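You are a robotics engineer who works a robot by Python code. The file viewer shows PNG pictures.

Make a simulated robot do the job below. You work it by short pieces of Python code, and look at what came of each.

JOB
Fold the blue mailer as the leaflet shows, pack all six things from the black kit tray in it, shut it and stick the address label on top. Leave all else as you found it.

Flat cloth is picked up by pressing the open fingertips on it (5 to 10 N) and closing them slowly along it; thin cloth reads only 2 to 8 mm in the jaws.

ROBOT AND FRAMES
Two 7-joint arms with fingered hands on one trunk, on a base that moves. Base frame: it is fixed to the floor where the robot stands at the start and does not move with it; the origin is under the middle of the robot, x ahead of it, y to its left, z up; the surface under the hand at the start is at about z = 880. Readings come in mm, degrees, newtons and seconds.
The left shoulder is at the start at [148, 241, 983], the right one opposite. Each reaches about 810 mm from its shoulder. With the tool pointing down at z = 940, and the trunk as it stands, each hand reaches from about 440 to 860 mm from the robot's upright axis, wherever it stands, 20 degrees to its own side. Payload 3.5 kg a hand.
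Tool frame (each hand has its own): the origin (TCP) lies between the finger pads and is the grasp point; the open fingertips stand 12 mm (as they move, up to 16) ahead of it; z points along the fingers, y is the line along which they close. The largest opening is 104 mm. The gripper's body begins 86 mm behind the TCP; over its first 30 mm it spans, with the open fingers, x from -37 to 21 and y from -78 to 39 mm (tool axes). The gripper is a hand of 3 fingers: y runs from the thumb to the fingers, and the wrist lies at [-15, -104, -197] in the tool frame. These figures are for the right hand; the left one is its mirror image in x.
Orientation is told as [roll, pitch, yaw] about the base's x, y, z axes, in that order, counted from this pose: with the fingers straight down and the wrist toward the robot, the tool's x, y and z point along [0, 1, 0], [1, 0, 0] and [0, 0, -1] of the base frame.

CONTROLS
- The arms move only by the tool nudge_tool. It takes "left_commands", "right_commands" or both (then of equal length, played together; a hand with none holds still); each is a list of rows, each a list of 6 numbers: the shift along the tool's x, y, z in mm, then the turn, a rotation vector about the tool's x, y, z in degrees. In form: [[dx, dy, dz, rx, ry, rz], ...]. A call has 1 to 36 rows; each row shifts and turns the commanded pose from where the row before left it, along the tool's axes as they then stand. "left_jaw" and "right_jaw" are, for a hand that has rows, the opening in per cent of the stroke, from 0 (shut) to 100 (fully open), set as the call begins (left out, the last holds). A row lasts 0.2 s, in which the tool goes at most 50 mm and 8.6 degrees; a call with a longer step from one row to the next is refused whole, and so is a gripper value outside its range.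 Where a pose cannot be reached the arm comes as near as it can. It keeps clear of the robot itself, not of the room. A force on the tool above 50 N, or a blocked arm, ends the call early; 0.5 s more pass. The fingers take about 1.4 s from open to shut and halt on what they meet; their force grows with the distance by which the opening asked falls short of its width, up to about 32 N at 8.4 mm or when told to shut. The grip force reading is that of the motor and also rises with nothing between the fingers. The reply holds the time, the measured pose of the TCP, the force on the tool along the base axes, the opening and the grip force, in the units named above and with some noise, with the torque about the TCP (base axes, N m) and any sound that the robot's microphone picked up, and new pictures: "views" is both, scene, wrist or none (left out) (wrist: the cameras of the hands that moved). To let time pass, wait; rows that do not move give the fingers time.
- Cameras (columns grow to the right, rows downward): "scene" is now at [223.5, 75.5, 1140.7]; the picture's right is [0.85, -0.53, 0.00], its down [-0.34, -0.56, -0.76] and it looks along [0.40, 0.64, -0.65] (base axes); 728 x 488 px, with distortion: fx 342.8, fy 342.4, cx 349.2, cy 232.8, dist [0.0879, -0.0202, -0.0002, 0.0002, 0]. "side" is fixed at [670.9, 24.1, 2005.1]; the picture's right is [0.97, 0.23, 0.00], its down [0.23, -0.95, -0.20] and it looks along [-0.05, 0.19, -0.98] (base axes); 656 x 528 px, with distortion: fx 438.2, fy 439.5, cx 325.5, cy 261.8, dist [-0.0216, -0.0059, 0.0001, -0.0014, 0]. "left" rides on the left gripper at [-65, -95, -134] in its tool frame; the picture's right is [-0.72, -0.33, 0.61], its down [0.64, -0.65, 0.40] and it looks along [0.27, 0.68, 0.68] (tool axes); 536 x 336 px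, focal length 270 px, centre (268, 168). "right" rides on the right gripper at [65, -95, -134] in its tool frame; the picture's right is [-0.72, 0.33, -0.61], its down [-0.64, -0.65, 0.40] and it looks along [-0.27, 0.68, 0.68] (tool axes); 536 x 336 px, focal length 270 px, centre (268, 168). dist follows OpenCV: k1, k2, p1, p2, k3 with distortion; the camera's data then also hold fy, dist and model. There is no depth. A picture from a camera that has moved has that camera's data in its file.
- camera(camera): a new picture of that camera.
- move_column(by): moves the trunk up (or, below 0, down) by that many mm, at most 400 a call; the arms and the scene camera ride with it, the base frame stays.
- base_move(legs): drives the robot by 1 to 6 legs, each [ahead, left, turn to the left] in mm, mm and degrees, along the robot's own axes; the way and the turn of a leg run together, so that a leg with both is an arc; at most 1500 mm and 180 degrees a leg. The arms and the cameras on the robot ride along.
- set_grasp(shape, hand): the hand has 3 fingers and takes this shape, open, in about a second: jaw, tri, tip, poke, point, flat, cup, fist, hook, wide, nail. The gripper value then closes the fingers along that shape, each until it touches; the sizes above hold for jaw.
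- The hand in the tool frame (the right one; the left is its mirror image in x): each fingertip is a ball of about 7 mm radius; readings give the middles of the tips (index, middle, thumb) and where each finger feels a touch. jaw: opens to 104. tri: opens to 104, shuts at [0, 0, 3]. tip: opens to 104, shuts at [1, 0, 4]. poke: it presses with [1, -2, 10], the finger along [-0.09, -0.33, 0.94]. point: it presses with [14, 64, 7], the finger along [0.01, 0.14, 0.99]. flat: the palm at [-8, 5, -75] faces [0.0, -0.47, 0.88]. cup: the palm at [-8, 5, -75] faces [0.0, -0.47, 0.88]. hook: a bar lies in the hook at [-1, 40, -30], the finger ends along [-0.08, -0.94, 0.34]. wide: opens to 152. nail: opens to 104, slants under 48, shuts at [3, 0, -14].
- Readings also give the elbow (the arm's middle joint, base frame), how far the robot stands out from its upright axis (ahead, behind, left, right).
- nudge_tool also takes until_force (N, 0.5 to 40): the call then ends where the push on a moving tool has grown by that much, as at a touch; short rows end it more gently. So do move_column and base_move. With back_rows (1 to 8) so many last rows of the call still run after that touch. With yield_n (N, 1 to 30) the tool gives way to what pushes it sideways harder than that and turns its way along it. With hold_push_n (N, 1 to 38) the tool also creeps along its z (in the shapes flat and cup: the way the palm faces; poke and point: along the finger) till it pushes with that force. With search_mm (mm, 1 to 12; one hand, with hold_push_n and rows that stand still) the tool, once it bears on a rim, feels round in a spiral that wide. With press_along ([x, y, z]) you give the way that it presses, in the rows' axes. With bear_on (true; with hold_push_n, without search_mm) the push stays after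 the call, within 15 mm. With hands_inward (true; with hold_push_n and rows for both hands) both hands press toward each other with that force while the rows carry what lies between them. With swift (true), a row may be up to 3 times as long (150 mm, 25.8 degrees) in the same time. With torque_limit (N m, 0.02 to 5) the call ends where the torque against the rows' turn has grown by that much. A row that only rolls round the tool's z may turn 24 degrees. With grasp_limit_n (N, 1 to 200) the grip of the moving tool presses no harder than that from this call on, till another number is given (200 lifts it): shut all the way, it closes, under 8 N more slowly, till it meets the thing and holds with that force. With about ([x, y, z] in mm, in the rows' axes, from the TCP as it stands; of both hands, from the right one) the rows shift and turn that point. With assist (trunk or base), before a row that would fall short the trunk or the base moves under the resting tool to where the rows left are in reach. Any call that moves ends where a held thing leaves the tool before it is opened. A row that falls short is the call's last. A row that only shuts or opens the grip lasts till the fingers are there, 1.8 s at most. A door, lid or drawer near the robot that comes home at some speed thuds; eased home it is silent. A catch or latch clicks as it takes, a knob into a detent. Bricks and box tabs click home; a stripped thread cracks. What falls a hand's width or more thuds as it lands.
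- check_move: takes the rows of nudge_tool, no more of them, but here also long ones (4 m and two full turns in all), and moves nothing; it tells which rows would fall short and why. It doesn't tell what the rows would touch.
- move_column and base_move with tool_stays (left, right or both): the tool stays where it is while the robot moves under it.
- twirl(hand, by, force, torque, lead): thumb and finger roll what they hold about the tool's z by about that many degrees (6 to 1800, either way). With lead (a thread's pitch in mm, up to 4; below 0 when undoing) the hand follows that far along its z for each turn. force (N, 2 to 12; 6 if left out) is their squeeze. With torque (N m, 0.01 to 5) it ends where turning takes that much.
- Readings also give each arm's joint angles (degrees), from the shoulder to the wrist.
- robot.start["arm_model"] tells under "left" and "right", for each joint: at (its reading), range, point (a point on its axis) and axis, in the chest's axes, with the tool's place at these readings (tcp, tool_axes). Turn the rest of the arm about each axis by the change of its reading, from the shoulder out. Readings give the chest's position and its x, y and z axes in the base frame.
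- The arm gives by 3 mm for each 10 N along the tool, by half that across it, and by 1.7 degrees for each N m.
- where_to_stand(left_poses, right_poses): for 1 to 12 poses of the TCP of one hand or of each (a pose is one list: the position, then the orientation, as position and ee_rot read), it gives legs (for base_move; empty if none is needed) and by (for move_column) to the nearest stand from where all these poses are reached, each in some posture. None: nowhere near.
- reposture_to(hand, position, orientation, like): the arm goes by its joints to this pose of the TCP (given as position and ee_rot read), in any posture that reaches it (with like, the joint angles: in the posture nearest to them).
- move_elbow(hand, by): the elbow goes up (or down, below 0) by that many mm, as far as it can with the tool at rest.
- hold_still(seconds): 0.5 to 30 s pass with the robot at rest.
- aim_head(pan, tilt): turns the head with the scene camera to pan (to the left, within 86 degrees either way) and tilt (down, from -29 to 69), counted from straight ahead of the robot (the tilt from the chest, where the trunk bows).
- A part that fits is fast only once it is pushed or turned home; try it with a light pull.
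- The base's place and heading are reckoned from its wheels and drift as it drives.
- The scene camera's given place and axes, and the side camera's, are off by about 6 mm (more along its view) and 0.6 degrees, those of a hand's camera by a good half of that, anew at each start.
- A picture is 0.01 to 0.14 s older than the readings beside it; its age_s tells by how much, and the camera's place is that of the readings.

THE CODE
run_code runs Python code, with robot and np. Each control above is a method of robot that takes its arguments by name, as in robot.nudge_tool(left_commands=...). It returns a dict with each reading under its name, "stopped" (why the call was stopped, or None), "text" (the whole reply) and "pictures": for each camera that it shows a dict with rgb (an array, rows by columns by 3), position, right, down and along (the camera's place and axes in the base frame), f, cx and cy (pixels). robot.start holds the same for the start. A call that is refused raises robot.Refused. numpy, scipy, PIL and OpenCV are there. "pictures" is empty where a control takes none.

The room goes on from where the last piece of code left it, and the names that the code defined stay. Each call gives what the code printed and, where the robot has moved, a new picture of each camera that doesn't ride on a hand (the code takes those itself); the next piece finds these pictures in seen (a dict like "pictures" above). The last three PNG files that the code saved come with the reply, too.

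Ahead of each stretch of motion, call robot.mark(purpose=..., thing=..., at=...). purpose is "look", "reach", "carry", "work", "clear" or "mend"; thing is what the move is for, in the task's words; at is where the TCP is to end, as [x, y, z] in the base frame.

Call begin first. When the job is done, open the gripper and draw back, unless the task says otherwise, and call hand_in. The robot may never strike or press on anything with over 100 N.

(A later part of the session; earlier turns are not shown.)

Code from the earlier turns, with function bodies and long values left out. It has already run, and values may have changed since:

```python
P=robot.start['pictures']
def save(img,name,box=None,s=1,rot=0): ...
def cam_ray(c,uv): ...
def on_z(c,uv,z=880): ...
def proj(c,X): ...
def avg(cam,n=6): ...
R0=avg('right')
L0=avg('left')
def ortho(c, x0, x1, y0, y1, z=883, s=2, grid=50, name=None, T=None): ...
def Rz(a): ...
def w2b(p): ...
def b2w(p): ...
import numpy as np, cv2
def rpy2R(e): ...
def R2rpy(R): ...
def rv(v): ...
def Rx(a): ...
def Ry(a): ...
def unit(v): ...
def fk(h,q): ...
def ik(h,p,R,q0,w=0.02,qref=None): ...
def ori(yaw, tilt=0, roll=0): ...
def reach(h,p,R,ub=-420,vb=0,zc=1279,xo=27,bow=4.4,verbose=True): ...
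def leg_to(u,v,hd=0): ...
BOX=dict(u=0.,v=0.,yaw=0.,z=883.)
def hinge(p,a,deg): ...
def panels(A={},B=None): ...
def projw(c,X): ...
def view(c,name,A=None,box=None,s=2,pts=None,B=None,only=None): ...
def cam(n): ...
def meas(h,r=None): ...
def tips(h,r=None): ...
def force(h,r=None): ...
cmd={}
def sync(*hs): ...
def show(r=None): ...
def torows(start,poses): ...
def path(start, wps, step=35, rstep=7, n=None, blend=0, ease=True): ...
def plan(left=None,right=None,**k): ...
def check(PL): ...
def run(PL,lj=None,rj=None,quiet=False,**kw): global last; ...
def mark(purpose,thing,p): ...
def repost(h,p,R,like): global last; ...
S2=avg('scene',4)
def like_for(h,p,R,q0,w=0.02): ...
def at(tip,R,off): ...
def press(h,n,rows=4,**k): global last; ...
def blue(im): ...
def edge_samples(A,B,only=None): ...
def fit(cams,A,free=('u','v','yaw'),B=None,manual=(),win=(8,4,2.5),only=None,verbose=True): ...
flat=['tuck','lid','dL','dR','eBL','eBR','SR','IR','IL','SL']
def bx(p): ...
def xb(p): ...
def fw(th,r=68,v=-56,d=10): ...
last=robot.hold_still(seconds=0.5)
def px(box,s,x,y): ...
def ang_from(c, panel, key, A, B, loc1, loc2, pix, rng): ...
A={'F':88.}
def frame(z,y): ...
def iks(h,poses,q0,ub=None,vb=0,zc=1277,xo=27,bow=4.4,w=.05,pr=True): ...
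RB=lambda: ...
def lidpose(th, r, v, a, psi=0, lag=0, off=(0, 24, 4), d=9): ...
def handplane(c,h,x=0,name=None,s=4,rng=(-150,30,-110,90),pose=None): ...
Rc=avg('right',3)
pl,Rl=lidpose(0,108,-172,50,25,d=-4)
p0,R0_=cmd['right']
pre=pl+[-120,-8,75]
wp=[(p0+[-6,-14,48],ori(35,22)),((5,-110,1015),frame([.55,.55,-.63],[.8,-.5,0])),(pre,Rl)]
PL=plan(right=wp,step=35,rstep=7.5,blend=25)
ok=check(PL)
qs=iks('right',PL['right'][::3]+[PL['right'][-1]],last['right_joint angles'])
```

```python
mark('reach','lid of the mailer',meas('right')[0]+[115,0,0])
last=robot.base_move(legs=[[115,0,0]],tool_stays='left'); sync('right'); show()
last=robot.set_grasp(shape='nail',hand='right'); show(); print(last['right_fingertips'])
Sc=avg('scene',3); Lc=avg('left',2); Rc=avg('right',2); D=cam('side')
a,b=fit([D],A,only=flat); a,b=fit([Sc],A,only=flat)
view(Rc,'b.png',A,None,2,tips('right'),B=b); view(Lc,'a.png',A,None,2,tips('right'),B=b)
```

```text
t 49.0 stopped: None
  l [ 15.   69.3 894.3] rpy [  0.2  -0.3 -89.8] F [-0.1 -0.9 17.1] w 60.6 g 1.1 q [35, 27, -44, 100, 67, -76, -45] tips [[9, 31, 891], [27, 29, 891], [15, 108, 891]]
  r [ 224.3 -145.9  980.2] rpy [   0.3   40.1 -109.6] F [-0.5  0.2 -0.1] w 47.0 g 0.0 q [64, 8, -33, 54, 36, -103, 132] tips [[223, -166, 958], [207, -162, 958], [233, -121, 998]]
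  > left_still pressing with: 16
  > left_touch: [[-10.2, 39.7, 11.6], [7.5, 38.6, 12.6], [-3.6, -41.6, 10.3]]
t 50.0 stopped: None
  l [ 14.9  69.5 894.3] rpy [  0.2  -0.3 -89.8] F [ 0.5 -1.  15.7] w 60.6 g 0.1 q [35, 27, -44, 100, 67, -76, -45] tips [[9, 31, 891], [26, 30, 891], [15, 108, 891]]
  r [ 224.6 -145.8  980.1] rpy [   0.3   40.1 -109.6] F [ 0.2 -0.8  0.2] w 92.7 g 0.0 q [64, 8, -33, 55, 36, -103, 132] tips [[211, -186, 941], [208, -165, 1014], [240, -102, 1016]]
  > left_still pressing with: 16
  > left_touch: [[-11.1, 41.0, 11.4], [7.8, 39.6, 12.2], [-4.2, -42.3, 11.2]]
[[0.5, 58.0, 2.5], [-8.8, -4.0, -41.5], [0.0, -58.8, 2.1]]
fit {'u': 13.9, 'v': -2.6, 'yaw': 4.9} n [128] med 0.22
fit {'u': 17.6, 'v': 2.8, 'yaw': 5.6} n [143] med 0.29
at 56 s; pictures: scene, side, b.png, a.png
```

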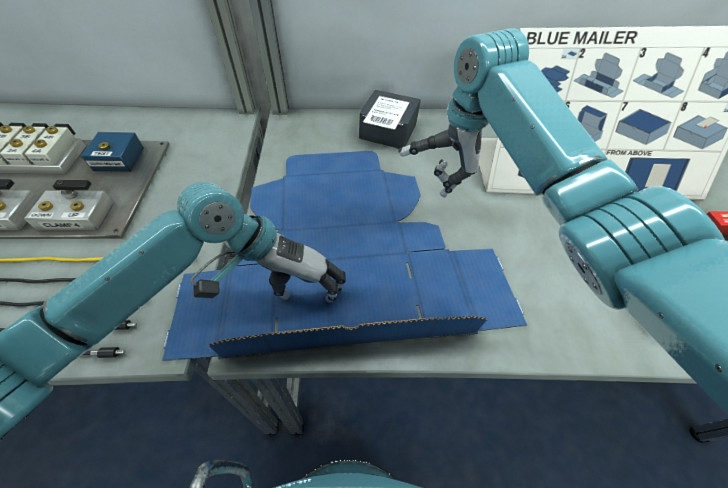

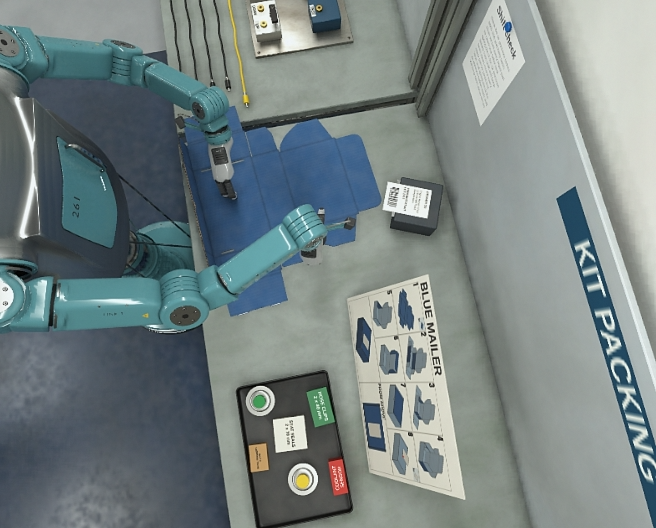

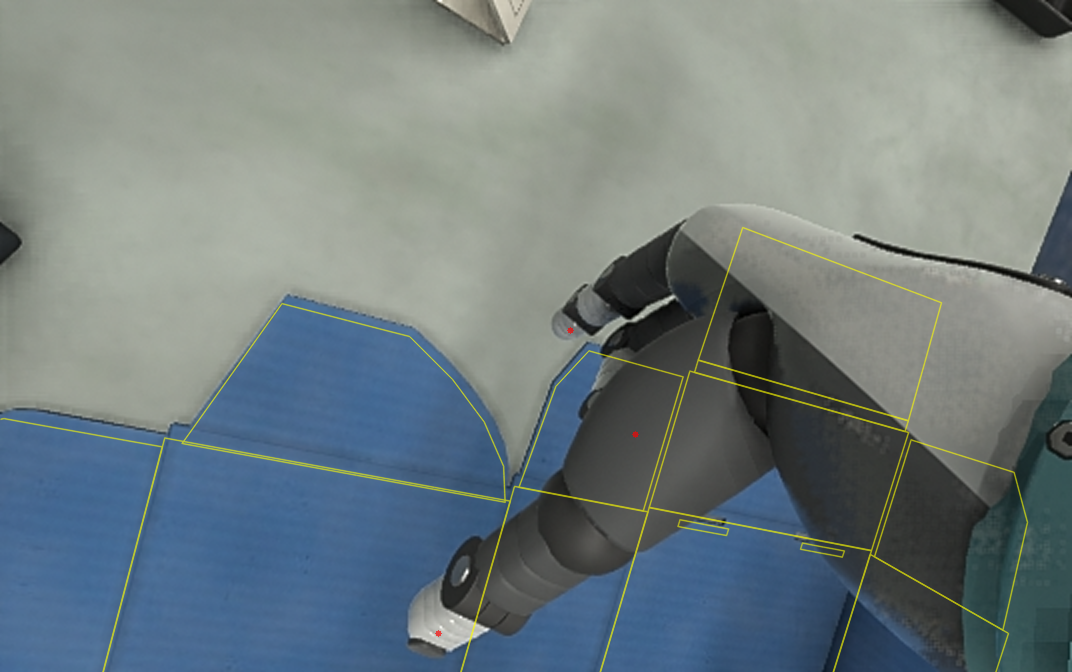

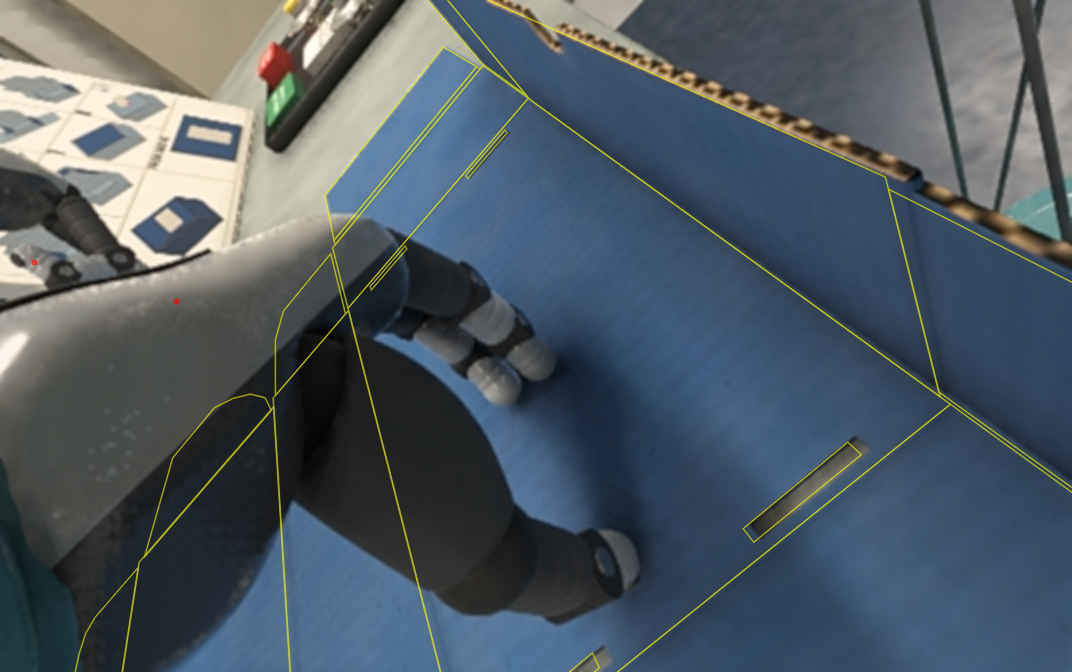

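```python
CAL=[dict(ep=0,cams=[L0,R0,P['scene']],A={}),dict(ep=1,cams=[S2],A={}),dict(ep=2,cams=[Sc,Lc,Rc],A=dict(A))]
a,b2=fit([Rc],A,B=b,only=flat)
BOX.update(u=17.,v=0.5,yaw=5.3)
pl,Rl=lidpose(0,106,-172,62,30,d=-28,off=(1,27,-6))
mark('reach','lid of the mailer',pl)
run(plan(right=[(pl,Rl)],n=6),rj=42)
print(last['right_fingertips'])
Sc=avg('scene',3); Rc=avg('right',4)
view(Rc,'b.png',A,(190,130,330,270),6,tips('right'))
q=projw(Sc,tips('right')[0])[0].astype(int); view(Sc,'a.png',None,(q[0]-50,q[1]-60,q[0]+50,q[1]+25),8,tips('right'))
handplane(Rc,'right',1,'c.png',s=7,rng=(-80,20,-60,70));
```

```text
fit {'u': 18.7, 'v': -0.3, 'yaw': 5.0} n [41] med 0.67
t 58.4 stopped: None
  l [ 14.9  69.7 894.4] rpy [  0.2  -0.3 -89.8] F [ 0.4  0.1 15.6] w 60.4 g 0.4 q [35, 27, -44, 100, 67, -76, -45] tips [[9, 31, 891], [26, 30, 891], [15, 108, 891]]
  r [ 229.3 -129.6  920.3] rpy [   0.    27.8 -114.6] F [-0.4 -0.6  1. ] w 43.4 g 0.1 q [77, -8, -47, 10, 36, -87, 131] tips [[217, -160, 919], [213, -144, 964], [239, -113, 947]]
  > left_still pressing with: 16
  > left_touch: [[-10.0, 41.0, 11.3], [8.1, 38.9, 11.9], [-3.8, -42.1, 10.5]]
  > right joints allow a turn about the tool's z of: [0.0, 0.0]
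[[1.1, 29.4, -14.3], [-9.3, -2.7, -47.9], [1.3, -29.8, -15.0]]
at 58 s; pictures: scene, side, b.png, a.png, c.png
```

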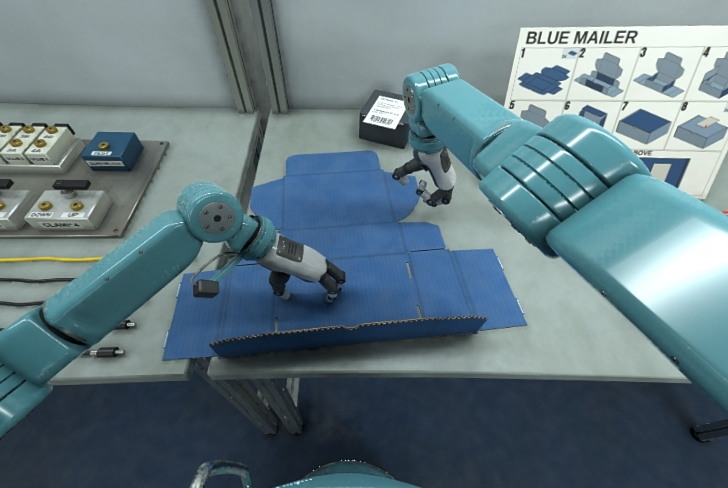

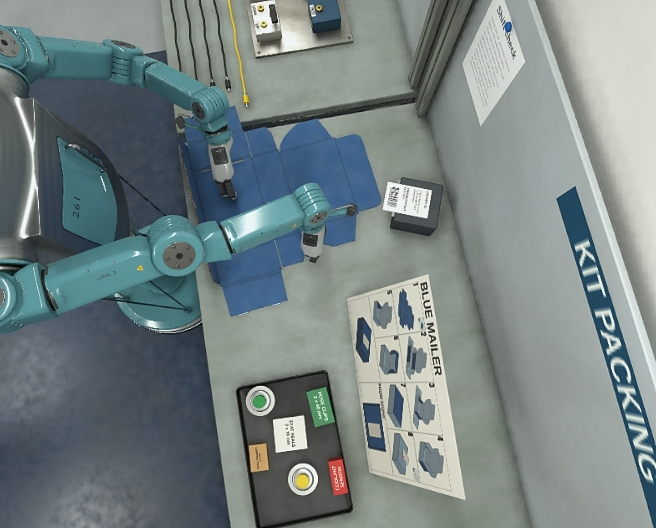

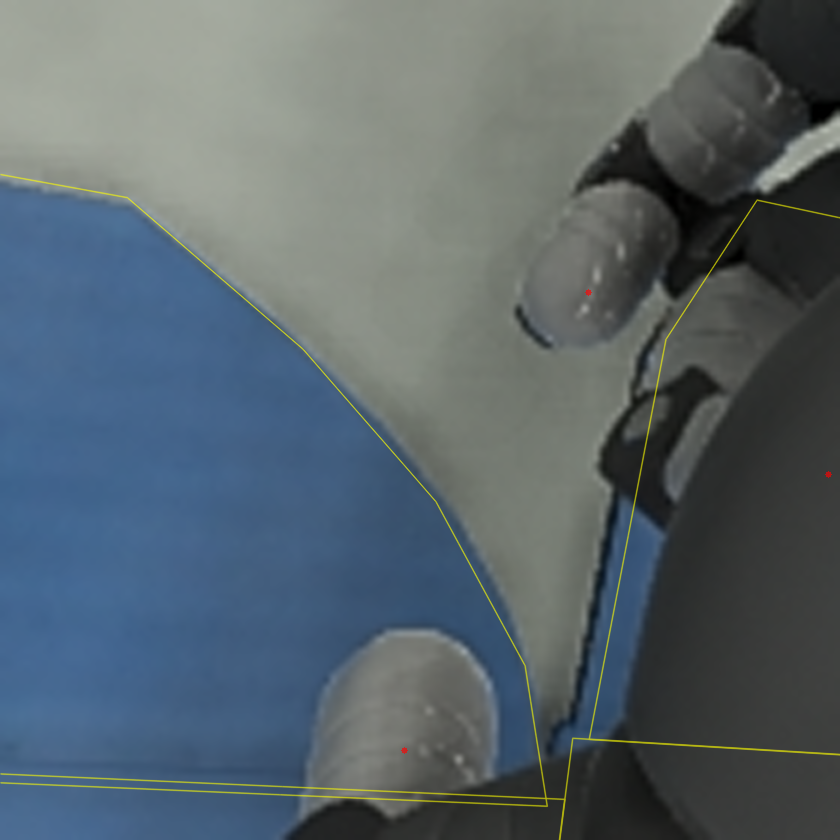

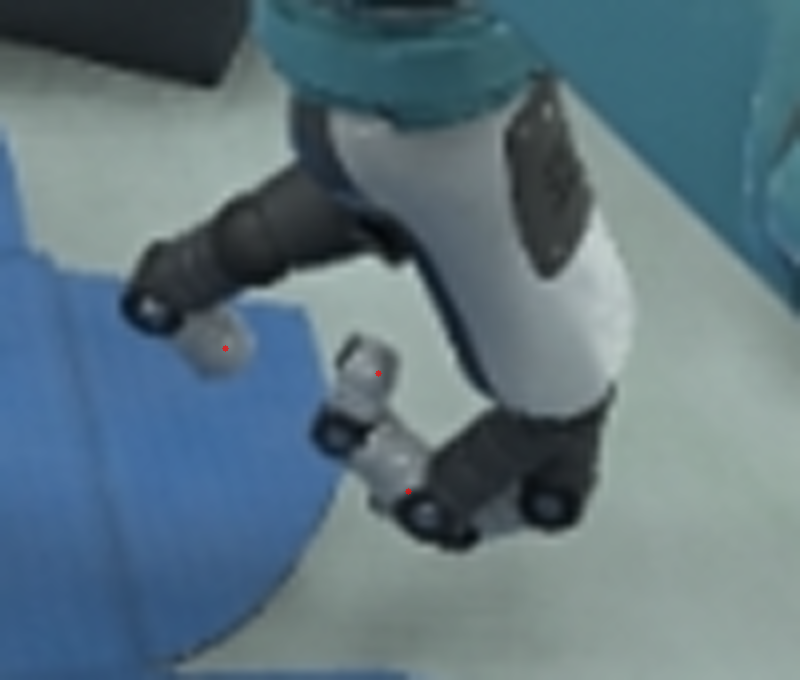

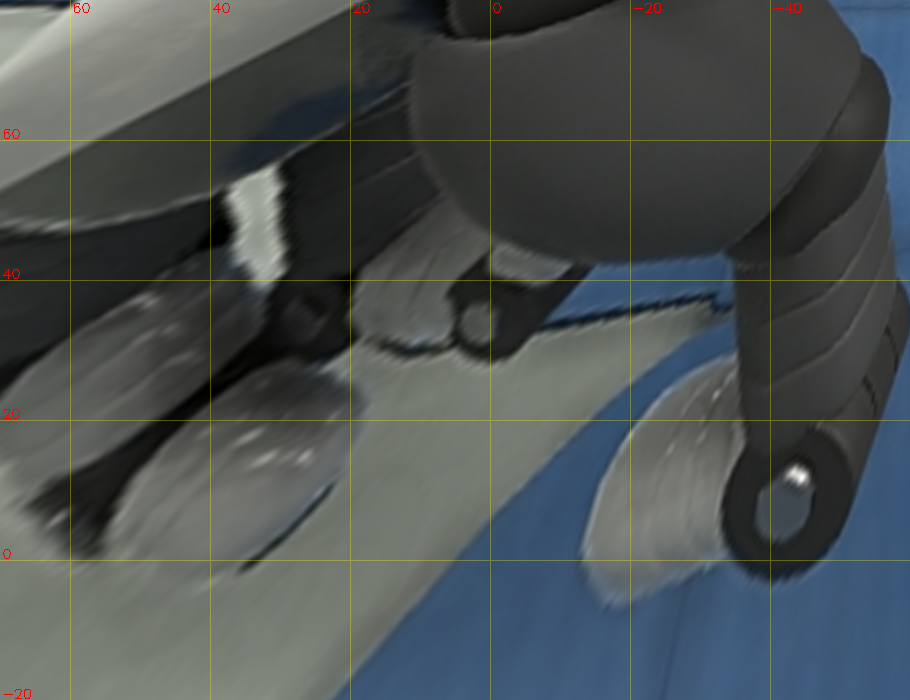

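```python
pl,Rl=lidpose(0,102,-171,43,22,d=-24,off=(1,38,3))
PL=plan(right=[(pl,Rl)],n=7); check(PL)
run(PL,rj=60)
IDX=np.array(last['right_fingertips'][0]); print(last['right_fingertips'])
pl,Rl=lidpose(0,102,-171,43,22,d=0,off=IDX)
run(plan(right=[(pl,Rl)],n=10,ease=False),until_force=2.5)
print(last['right_fingertips'],xb(tips('right')[0]))
Sc=avg('scene',3); Rc=avg('right',4)
view(Rc,'b.png',A,(220,100,380,240),5,tips('right'))
q=projw(Sc,tips('right')[0])[0].astype(int); view(Sc,'a.png',None,(q[0]-50,q[1]-55,q[0]+50,q[1]+20),8,tips('right'))
```

```text
check(7 rows): every row is in reach
t 60.2 stopped: None
  l [ 14.9  69.7 894.4] rpy [  0.2  -0.3 -89.8] F [-0.  -0.3 16.5] w 60.4 g 0.0 q [35, 27, -44, 100, 67, -76, -45] tips [[9, 31, 891], [26, 30, 891], [15, 108, 891]]
  r [ 221.3 -130.1  935.7] rpy [-1.000e-01  4.700e+01 -1.066e+02] F [ 0.8 -0.4  0.4] w 61.7 g 0.1 q [61, 11, -38, 54, 45, -92, 130] tips [[213, -157, 911], [203, -159, 970], [228, -107, 967]]
  > left_still pressing with: 16
  > left_touch: [[-9.2, 41.2, 12.4], [8.0, 38.8, 11.8], [-4.9, -41.9, 11.0]]
  > right joints allow a turn about the tool's z of: [20.0, -110.0]
[[-0.4, 37.8, -3.7], [-9.3, -2.7, -47.9], [-0.2, -39.5, -4.2]]
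t 62.9 stopped: stopped in row 10 (right hand): the force on the tool changed by as much as was asked; the commanded pose now lies on the row's line, as far along as the tool got
  l [ 14.9  69.7 894.4] rpy [  0.2  -0.3 -89.8] F [ 0.2 -1.7 15.5] w 60.4 g 1.4 q [35, 27, -44, 100, 67, -76, -45] tips [[9, 31, 891], [26, 30, 891], [15, 108, 891]]
  r [ 222.7 -126.4  912.1] rpy [-1.000e-01  4.700e+01 -1.067e+02] F [0.4 1.3 3.5] w 62.2 g 0.1 q [60, 10, -39, 49, 44, -88, 128] tips [[215, -153, 888], [204, -156, 947], [229, -103, 944]]
  > left_still pressing with: 16
  > left_touch: [[-9.9, 41.2, 11.4], [8.2, 39.0, 11.2], [-3.8, -41.6, 10.4]]
  > right_touch: [[2.9, 44.3, -0.1], -, -]
  > right joints allow a turn about the tool's z of: [10.0, -160.0]
  > stopped in row 10 (right hand): the force on the tool changed by as much as was asked; the commanded pose now lies on the row's line, as far along as the tool got
[[0.3, 36.8, -3.5], [-9.3, -2.7, -47.9], [-0.2, -39.5, -4.2]] [ 182.97294028 -171.1146089     4.07281731]
at 63 s; pictures: scene, side, b.png, a.png
```

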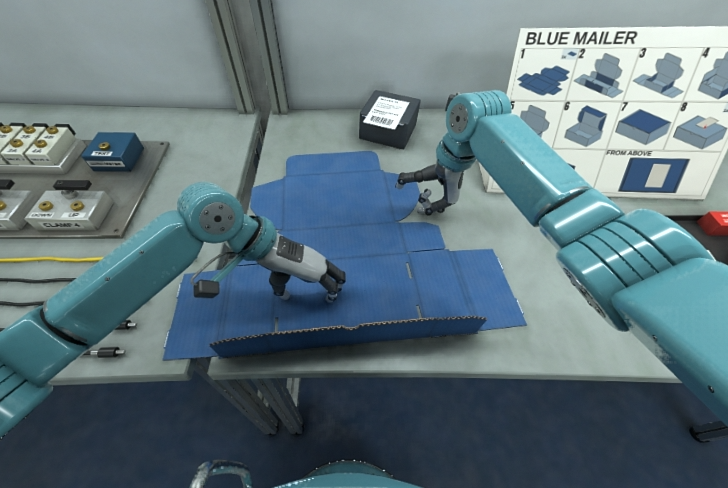

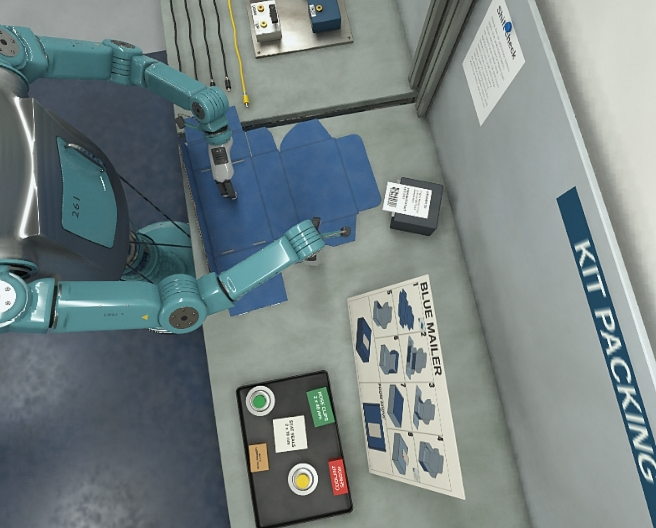

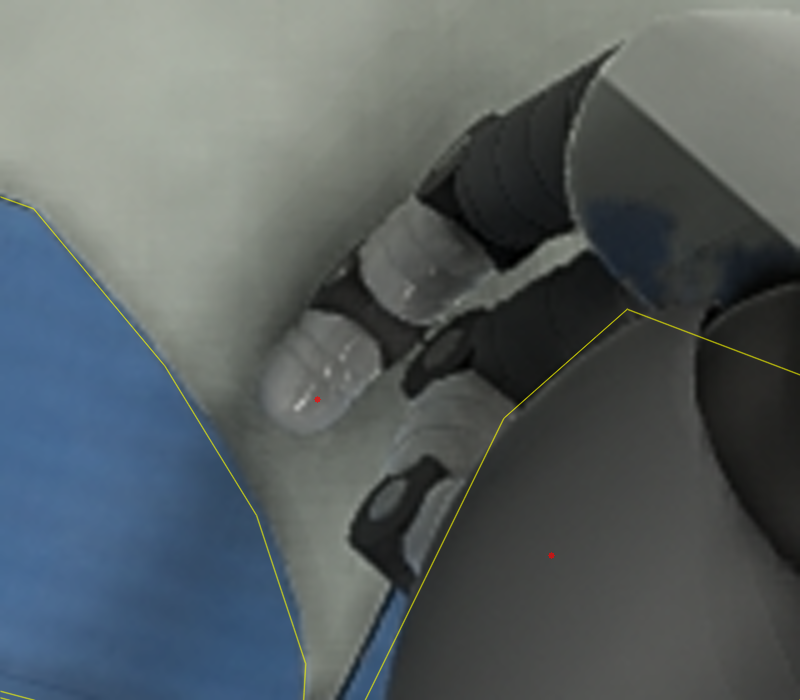

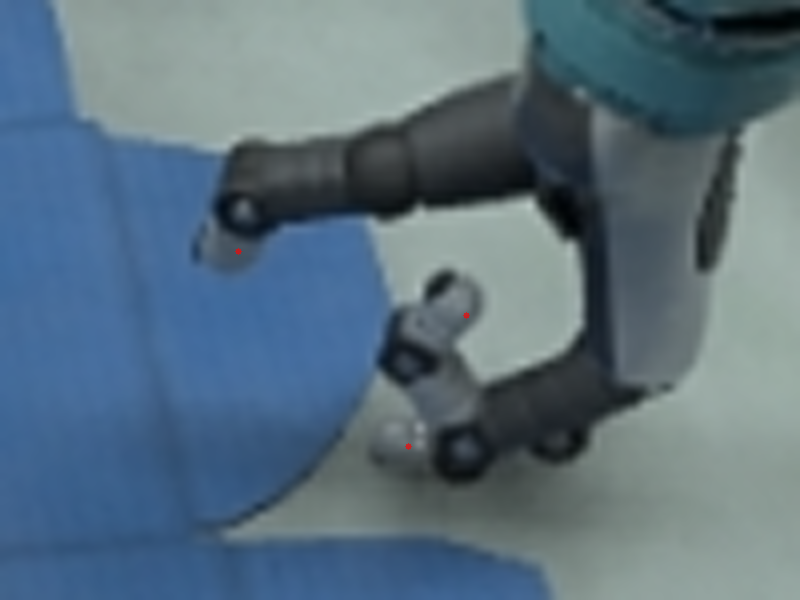

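```python
p0,R0_=meas('right'); dirv=Rz(73.3)@[1,0,0]
mark('work','lid of the mailer',p0+dirv*20)
run(plan(right=[(p0+dirv*20+[0,0,-0.3],R0_)],n=10,ease=False),until_force=4)
print(last['right_fingertips'],xb(tips('right')[0]))
Sc=avg('scene',3); Rc=avg('right',4)
view(Rc,'b.png',A,(220,100,380,240),5,tips('right'))
q=projw(Sc,tips('right')[0])[0].astype(int); view(Sc,'a.png',None,(q[0]-50,q[1]-55,q[0]+50,q[1]+20),8,tips('right'))
```

```text
t 65.1 stopped: stopped in row 9 (right hand): the force on the tool changed by as much as was asked; the commanded pose now lies on the row's line, as far along as the tool got
  l [ 14.8  69.7 894.4] rpy [  0.2  -0.3 -89.8] F [ 0.9 -2.1 16.5] w 60.8 g 0.5 q [35, 27, -44, 100, 67, -76, -45] tips [[9, 31, 891], [26, 30, 891], [15, 108, 891]]
  r [ 225.9 -115.1  912.2] rpy [-1.000e-01  4.690e+01 -1.067e+02] F [ 0.4 -0.5  3.1] w 62.3 g 0.0 q [61, 8, -39, 46, 44, -88, 128] tips [[217, -144, 886], [208, -144, 947], [233, -92, 944]]
  > left_still pressing with: 16
  > left_touch: [[-10.2, 40.9, 12.1], [7.9, 38.9, 11.5], [-4.1, -41.4, 11.1]]
  > right_touch: [[4.6, 46.4, -0.1], -, -]
  > right joints allow a turn about the tool's z of: [10.0, -160.0]
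  > stopped in row 9 (right hand): the force on the tool changed by as much as was asked; the commanded pose now lies on the row's line, as far along as the tool got
[[-0.3, 39.5, -3.8], [-9.3, -2.7, -47.9], [-0.2, -39.5, -4.2]] [ 185.86881787 -161.89811072    2.45538422]
at 65 s; pictures: scene, side, b.png, a.png
```

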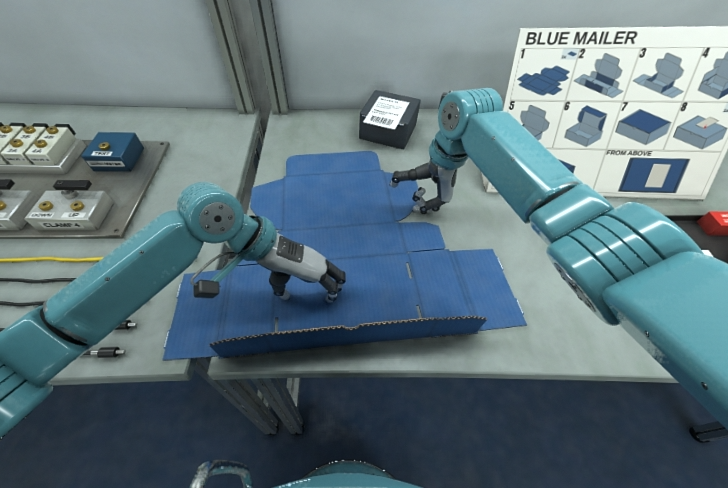

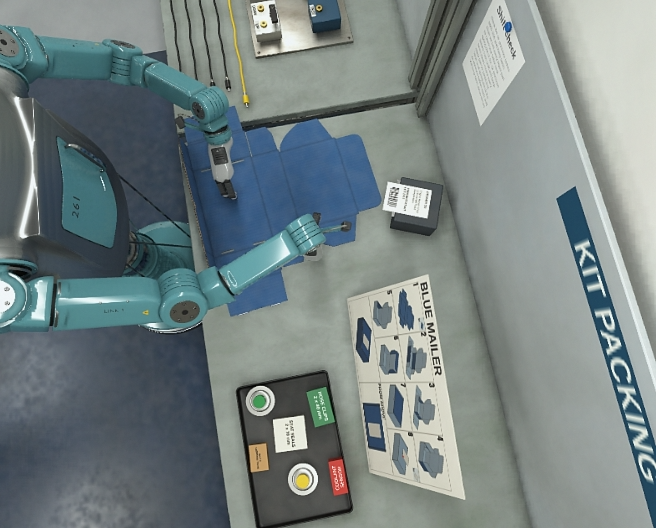

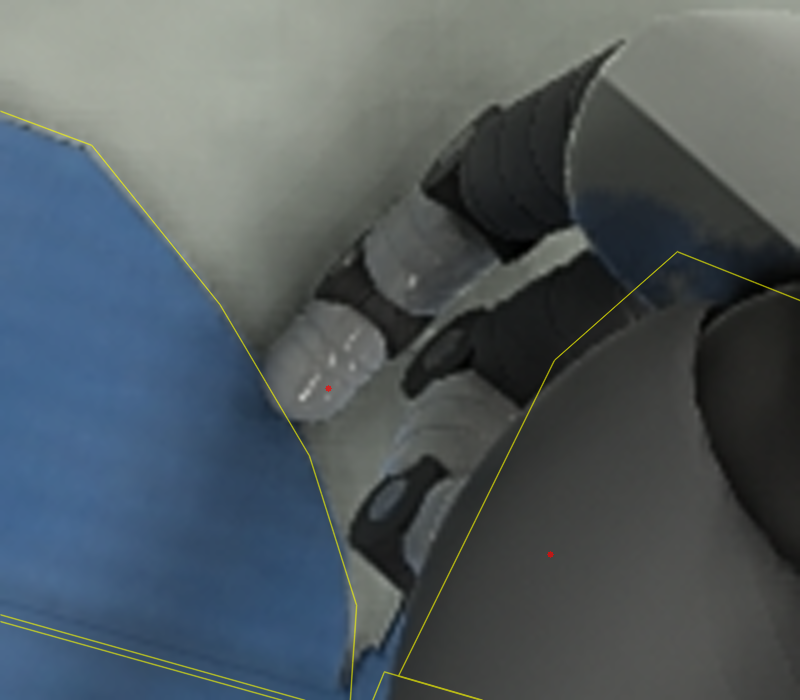

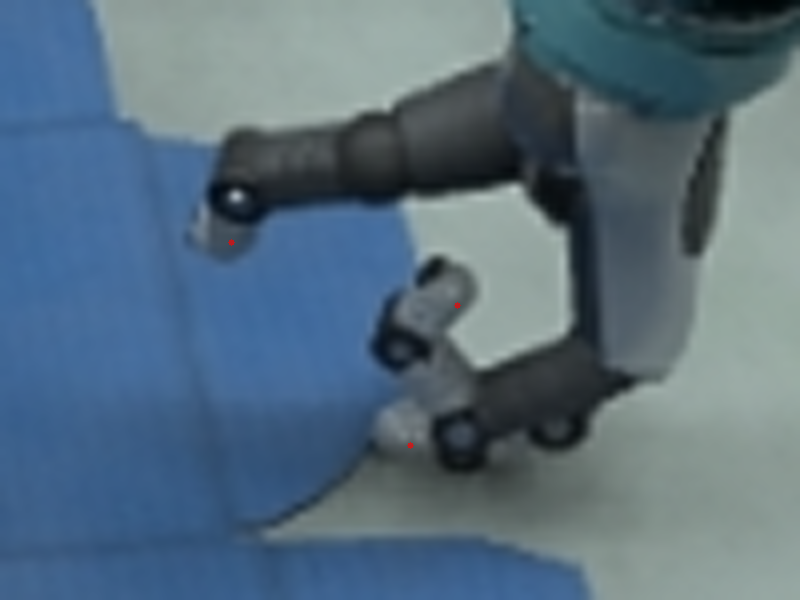

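```python
p0,R0_=cmd['right']
run({'right':[(p0+dirv*2.5,R0_),(p0+dirv*4.5+[0,0,1],R0_),(p0+dirv*5.5+[0,0,4],R0_),(p0+dirv*6+[0,0,8],R0_),(p0+dirv*6.5+[0,0,13],R0_)]})
print(last['right_fingertips'],xb(tips('right')[0]))
Sc=avg('scene',3); Rc=avg('right',4)
view(Rc,'b.png',A,(180,80,380,270),4,tips('right'))
q=projw(Sc,tips('right')[0])[0].astype(int); view(Sc,'a.png',None,(q[0]-50,q[1]-55,q[0]+50,q[1]+20),8,tips('right'))
```

```text
t 66.6 stopped: None
  l [ 15.3  69.1 893.6] rpy [  0.2  -0.3 -89.7] F [ 0.1 -1.6 15.8] w 60.9 g 0.4 q [35, 27, -44, 100, 67, -76, -45] tips [[10, 31, 890], [27, 29, 891], [15, 108, 891]]
  r [ 228.4 -108.7  924.8] rpy [-1.000e-01  4.690e+01 -1.068e+02] F [-0.2  0.1  0.8] w 62.0 g 0.2 q [62, 7, -39, 47, 43, -89, 129] tips [[219, -136, 900], [210, -138, 960], [235, -86, 957]]
  > left_still pressing with: 16
  > left_touch: [[-9.8, 40.9, 12.1], [7.9, 39.6, 12.7], [-3.4, -42.1, 11.2]]
  > right joints allow a turn about the tool's z of: [10.0, -160.0]
[[-0.5, 37.9, -4.5], [-9.3, -2.7, -47.9], [-0.2, -39.5, -4.2]] [ 188.95919138 -155.08865395   16.70217328]
at 67 s; pictures: scene, side, b.png, a.png
```

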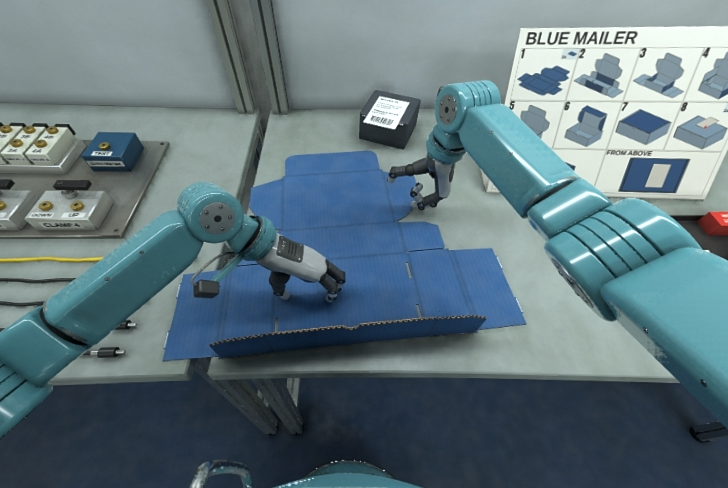

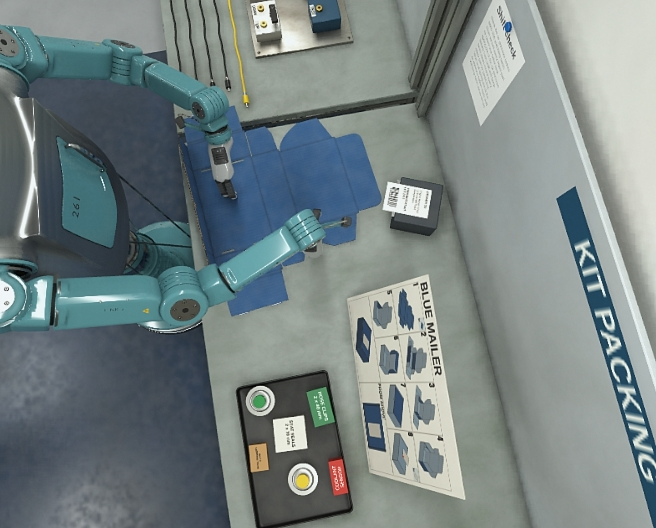

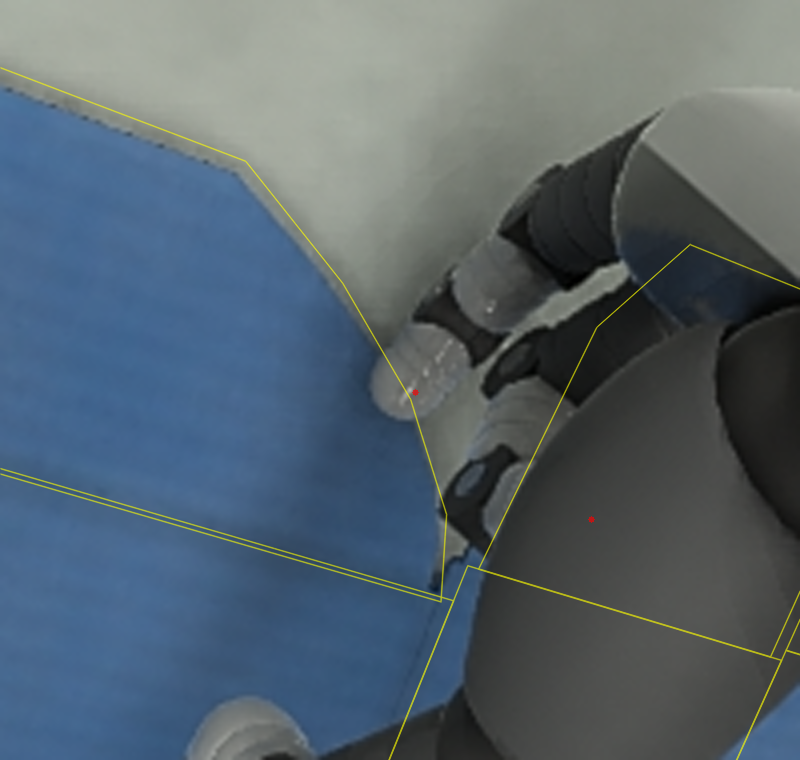

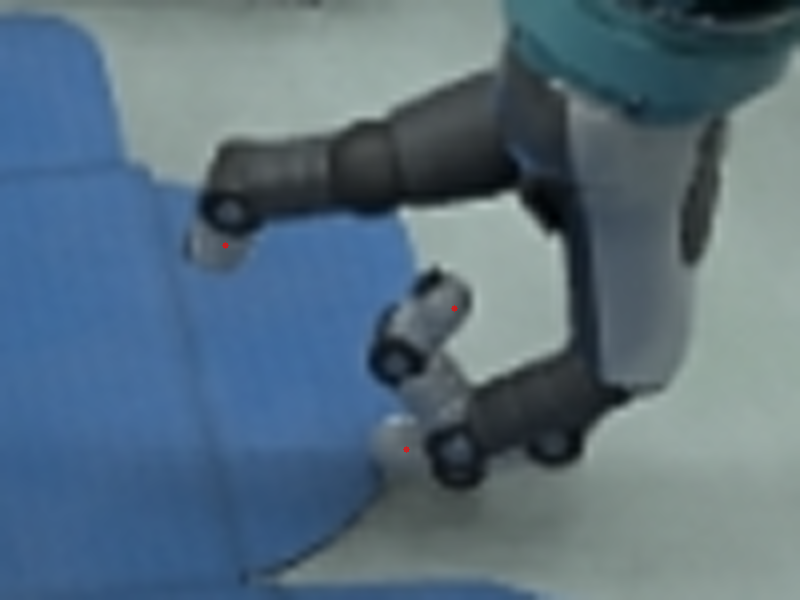

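```python
a,b=fit([Sc],A,only=flat); a,b2=fit([Rc],A,only=flat)
BOX.update(u=17.5,v=1.,yaw=6.1)
pl,Rl=lidpose(0,102,-171,43,22,d=-16,off=(0,45,2))
mark('mend','lid of the mailer',pl)
run(plan(right=[(pl,Rl)],n=4),rj=76,quiet=True)
last=robot.nudge_tool(right_commands=[[0]*6]); 
IDX=np.array(last['right_fingertips'][0]); print(last['right_fingertips'])
pl,Rl=lidpose(0,102,-170,43,22,d=0,off=IDX)
run(plan(right=[(pl,Rl)],n=8,ease=False),until_force=3)
print(last['right_fingertips'],xb(tips('right')[0]))
Sc=avg('scene',3); Rc=avg('right',4)
view(Rc,'b.png',A,(220,100,380,240),5,tips('right'))
q=projw(Sc,tips('right')[0])[0].astype(int); view(Sc,'a.png',None,(q[0]-40,q[1]-35,q[0]+40,q[1]+15),10,tips('right'))
```

```text
fit {'u': 17.9, 'v': 3.3, 'yaw': 5.9} n [128] med 0.29
fit {'u': 18.6, 'v': 4.9, 'yaw': 4.8} n [35] med 0.34
[[-0.2, 47.4, 4.2], [-9.3, -2.7, -47.9], [0.3, -46.7, 2.5]]
t 70.3 stopped: stopped in row 8 (right hand): the force on the tool changed by as much as was asked; the commanded pose now lies on the row's line, as far along as the tool got
  l [ 15.2  69.1 893.6] rpy [  0.2  -0.3 -89.7] F [ 0.4 -1.2 16.9] w 60.9 g 0.6 q [35, 27, -44, 100, 67, -76, -45] tips [[10, 31, 890], [27, 29, 891], [15, 108, 891]]
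  r [ 226.8 -121.7  924.8] rpy [   0.    47.1 -106. ] F [0.2 0.5 0.7] w 77.0 g 0.0 q [61, 9, -38, 48, 44, -89, 127] tips [[219, -150, 887], [209, -151, 959], [236, -89, 957]]
  > left_still pressing with: 16
  > left_touch: [[-10.1, 41.0, 12.3], [8.6, 38.9, 12.2], [-4.4, -42.1, 11.4]]
  > right_touch: [[4.5, 50.3, 10.7], -, -]
  > right joints allow a turn about the tool's z of: [10.0, -110.0]
  > stopped in row 8 (right hand): the force on the tool changed by as much as was asked; the commanded pose now lies on the row's line, as far along as the tool got
[[-0.2, 47.4, 4.2], [-9.3, -2.7, -47.9], [0.3, -46.7, 2.5]] [ 183.90224244 -171.21974749    3.71843895]
at 70 s; pictures: scene, side, b.png, a.png
```

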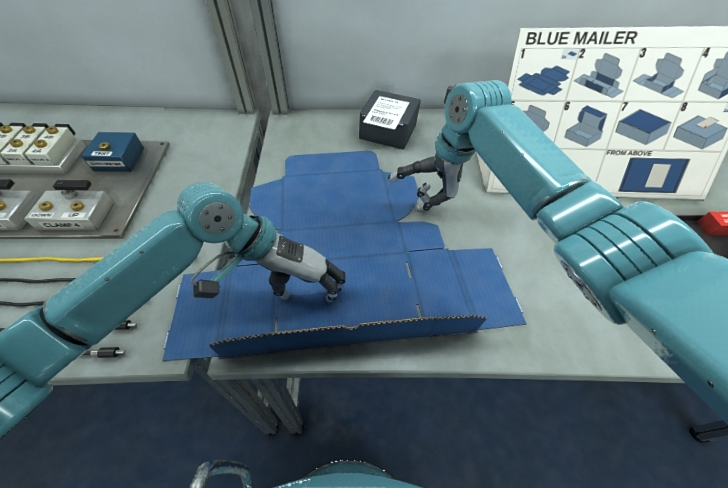

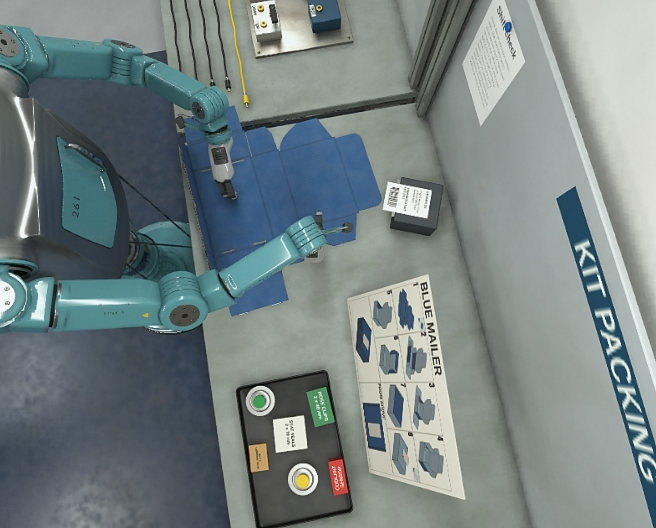

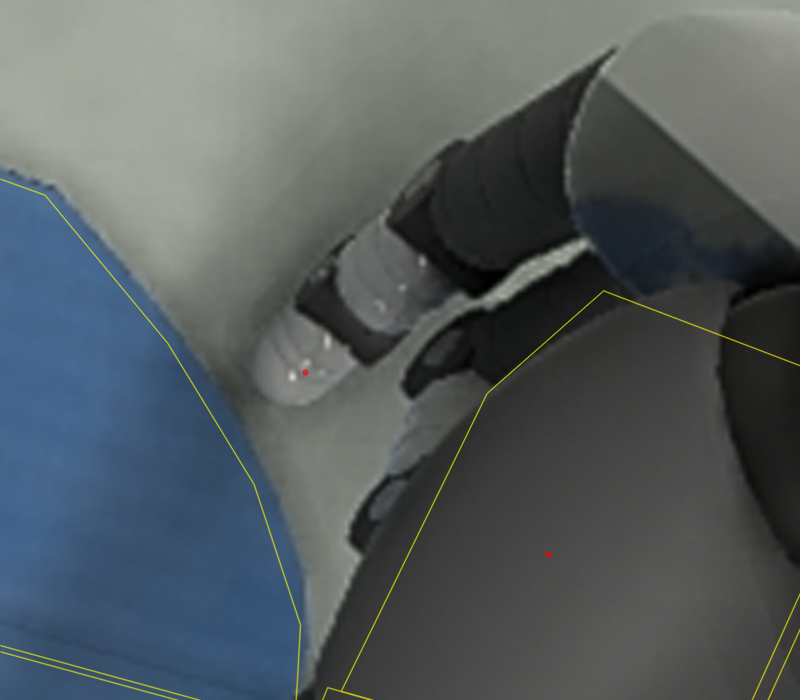

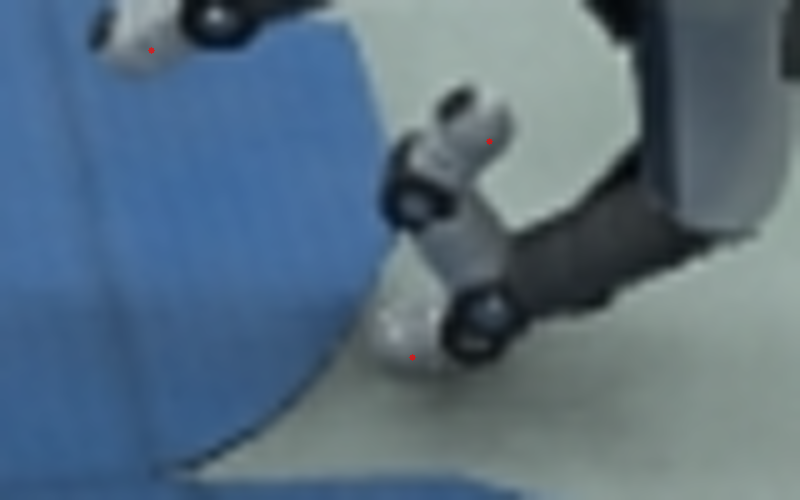

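```python
p0,R0_=meas('right'); dirv=Rz(70)@[1,0,0]
mark('work','lid of the mailer',p0+dirv*18)
run({'right':[(p0+[0,0,-1.2]+dirv*k,R0_) for k in np.arange(0,18.1,2)]},until_force=7)
print(last['right_fingertips'],xb(tips('right')[0]))
Sc=avg('scene',3); Rc=avg('right',4)
view(Rc,'b.png',A,(220,100,380,240),5,tips('right'))
q=projw(Sc,tips('right')[0])[0].astype(int); view(Sc,'a.png',None,(q[0]-40,q[1]-35,q[0]+40,q[1]+15),10,tips('right'))
```

```text
t 72.7 stopped: stopped in row 9 (right hand): the force on the tool changed by as much as was asked; the commanded pose now lies on the row's line, as far along as the tool got
  l [ 15.1  69.1 893.6] rpy [  0.3  -0.3 -89.7] F [ 1.7 -0.2 15.8] w 60.9 g 0.1 q [35, 27, -44, 100, 67, -76, -45] tips [[10, 31, 890], [27, 29, 891], [15, 108, 891]]
  r [ 229.1 -110.5  925.7] rpy [-1.000e-01  4.660e+01 -1.061e+02] F [-1.8 -0.9  4. ] w 77.4 g 0.0 q [63, 6, -38, 45, 43, -88, 127] tips [[221, -137, 890], [211, -140, 961], [239, -78, 958]]
  > left_still pressing with: 16
  > left_touch: [[-9.7, 39.7, 11.8], [7.8, 38.4, 11.2], [-3.7, -41.6, 11.5]]
  > right_touch: [[2.2, 50.1, 9.4], -, -]
  > right joints allow a turn about the tool's z of: [10.0, -110.0]
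  > stopped in row 9 (right hand): the force on the tool changed by as much as was asked; the commanded pose now lies on the row's line, as far along as the tool got
[[-0.2, 45.4, 4.5], [-9.3, -2.7, -47.9], [0.3, -46.7, 2.5]] [ 187.77628214 -159.16021591    6.12186069]
at 73 s; pictures: scene, side, b.png, a.png
```

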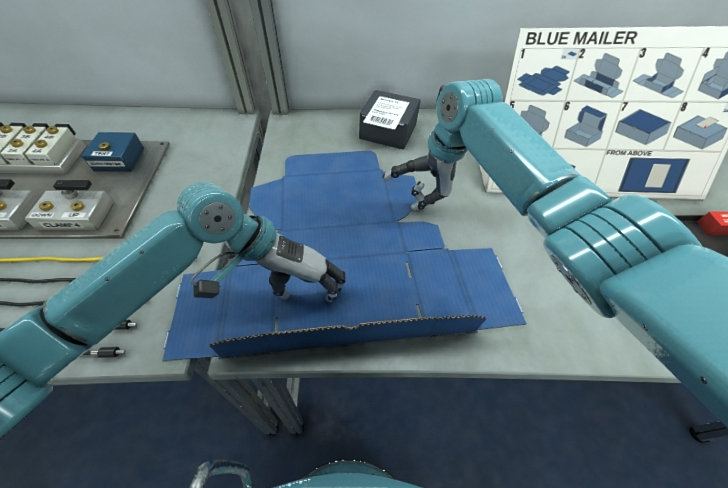

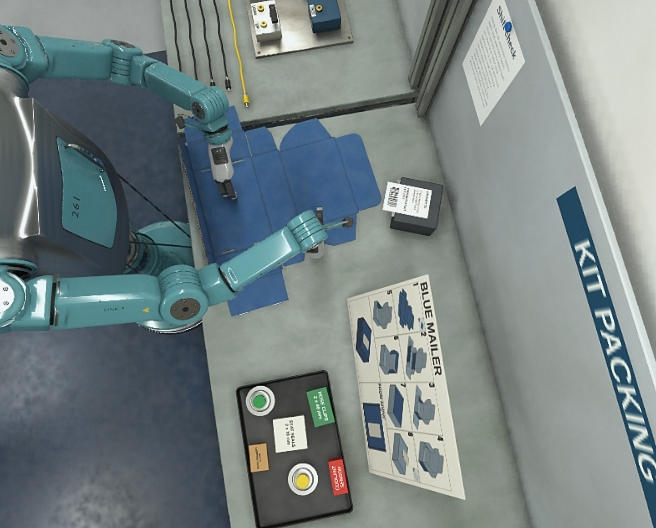

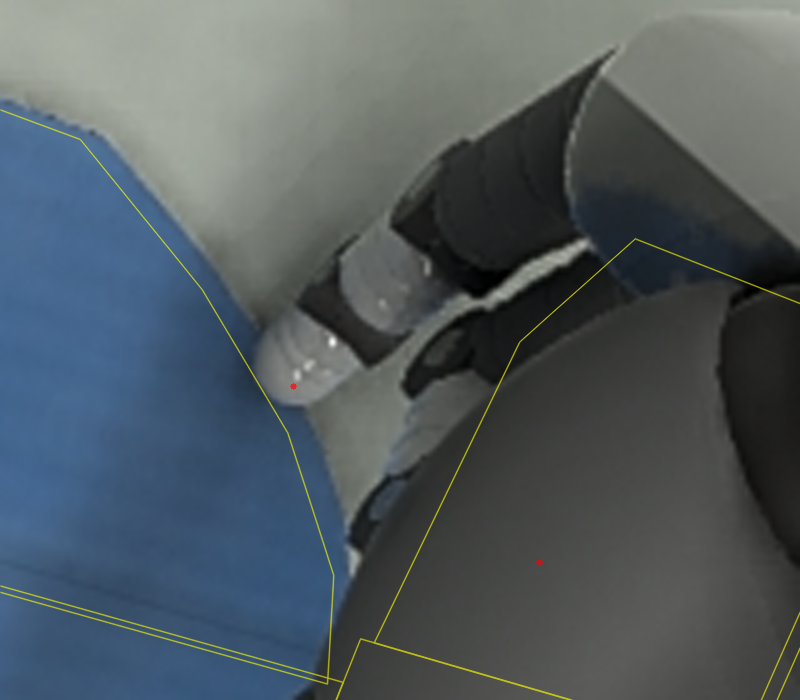

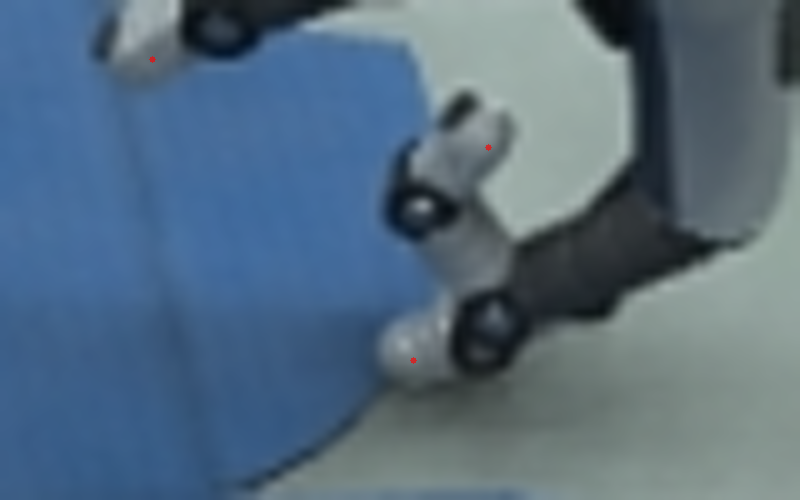

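```python
a,b=fit([Sc],A,only=flat); a,b2=fit([cam('side')],A,only=flat)
BOX.update(u=17.5,v=2.,yaw=5.8)
pL0,RL0=meas('left'); pR0,RR0=meas('right')
Rg=ori(BOX['yaw'],6); pg=bx([-84,-5,58])
wl=[(pL0+[0,0,45],RL0),(pL0+[-35,-25,105],ori(-45,4)),(pg+[-4,0,50],Rg)]
pl,Rl=lidpose(0,100,-215,25,5,d=-50,off=(0,39,4))
wr=[(pR0+[-3,-12,22],RR0),(pl+[-35,0,0],Rl)]
PL=plan(left=wl,right=wr,step=30,rstep=7.5,blend=20); check(PL)
iks('left',PL['left'][::3]+[(pg,Rg),(pg+[-40,0,75],ori(0,-4,-5)),(pg+[-62,0,0],ori(0,6))],last['left_joint angles']);
iks('right',PL['right'][::5],last['right_joint angles']);
```

```text
fit {'u': 18.1, 'v': 3.4, 'yaw': 5.9} n [130] med 0.32
fit {'u': 14.6, 'v': -2.2, 'yaw': 5.2} n [129] med 0.22
check(17 rows): left hand would fall short: row 14, 15, 16, 17 (row 14: the arm would meet the robot's body; short by 3.0 mm and 2.0 degrees; the last pose is in reach with the trunk moved by 150.0 mm; with assist the robot looks for a place from which the rows are in reach)
[ 36  27 -44 101  67 -77 -43] 0.0 elbow [-175  357 1054] wrist [  30  173 1106]
[ 34  28 -40 114  60 -80 -24] 0.0 elbow [-184  364 1052] wrist [  -6  171 1150]
[ 28  25 -38 127  42 -85   0] 0.0 elbow [-204  349 1031] wrist [ -61  155 1174]
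[ 24  17 -42 136  19 -96  20] 0.0 elbow [-219  309 1010] wrist [-113  120 1187]
[  21    8  -53  137   -7 -106   35] 0.0 elbow [-236  258  995] wrist [-158   65 1182]
[  14   -5  -60  130  -34 -113   42] 0.1 elbow [-276  189  987] wrist [-190    3 1178]
[  10   -2  -61  124  -36 -105   51] 0.0 elbow [-297  204  980] wrist [-191   -9 1127]
[  -2  -20  -52  137  -42 -113   20] 0.1 elbow [-350  112 1003] wrist [-196   21 1218]
[-10  -4 -62 131 -49 -94  38] 0.0 elbow [-401  194  985] wrist [-252    4 1127]
[ 62   7 -38  47  43 -90 128] 0.0 elbow [ -72 -264 1138] wrist [ 195 -177 1141]
[ 60  13 -35  55  47 -94 125] 0.0 elbow [ -80 -292 1130] wrist [ 187 -211 1159]
[ 57  18 -31  60  54 -95 115] 0.0 elbow [ -94 -322 1120] wrist [ 177 -262 1156]
[ 54  22 -27  60  62 -96 104] 0.0 elbow [-105 -344 1115] wrist [ 171 -311 1149]
at 73 s; pictures: scene, side
```

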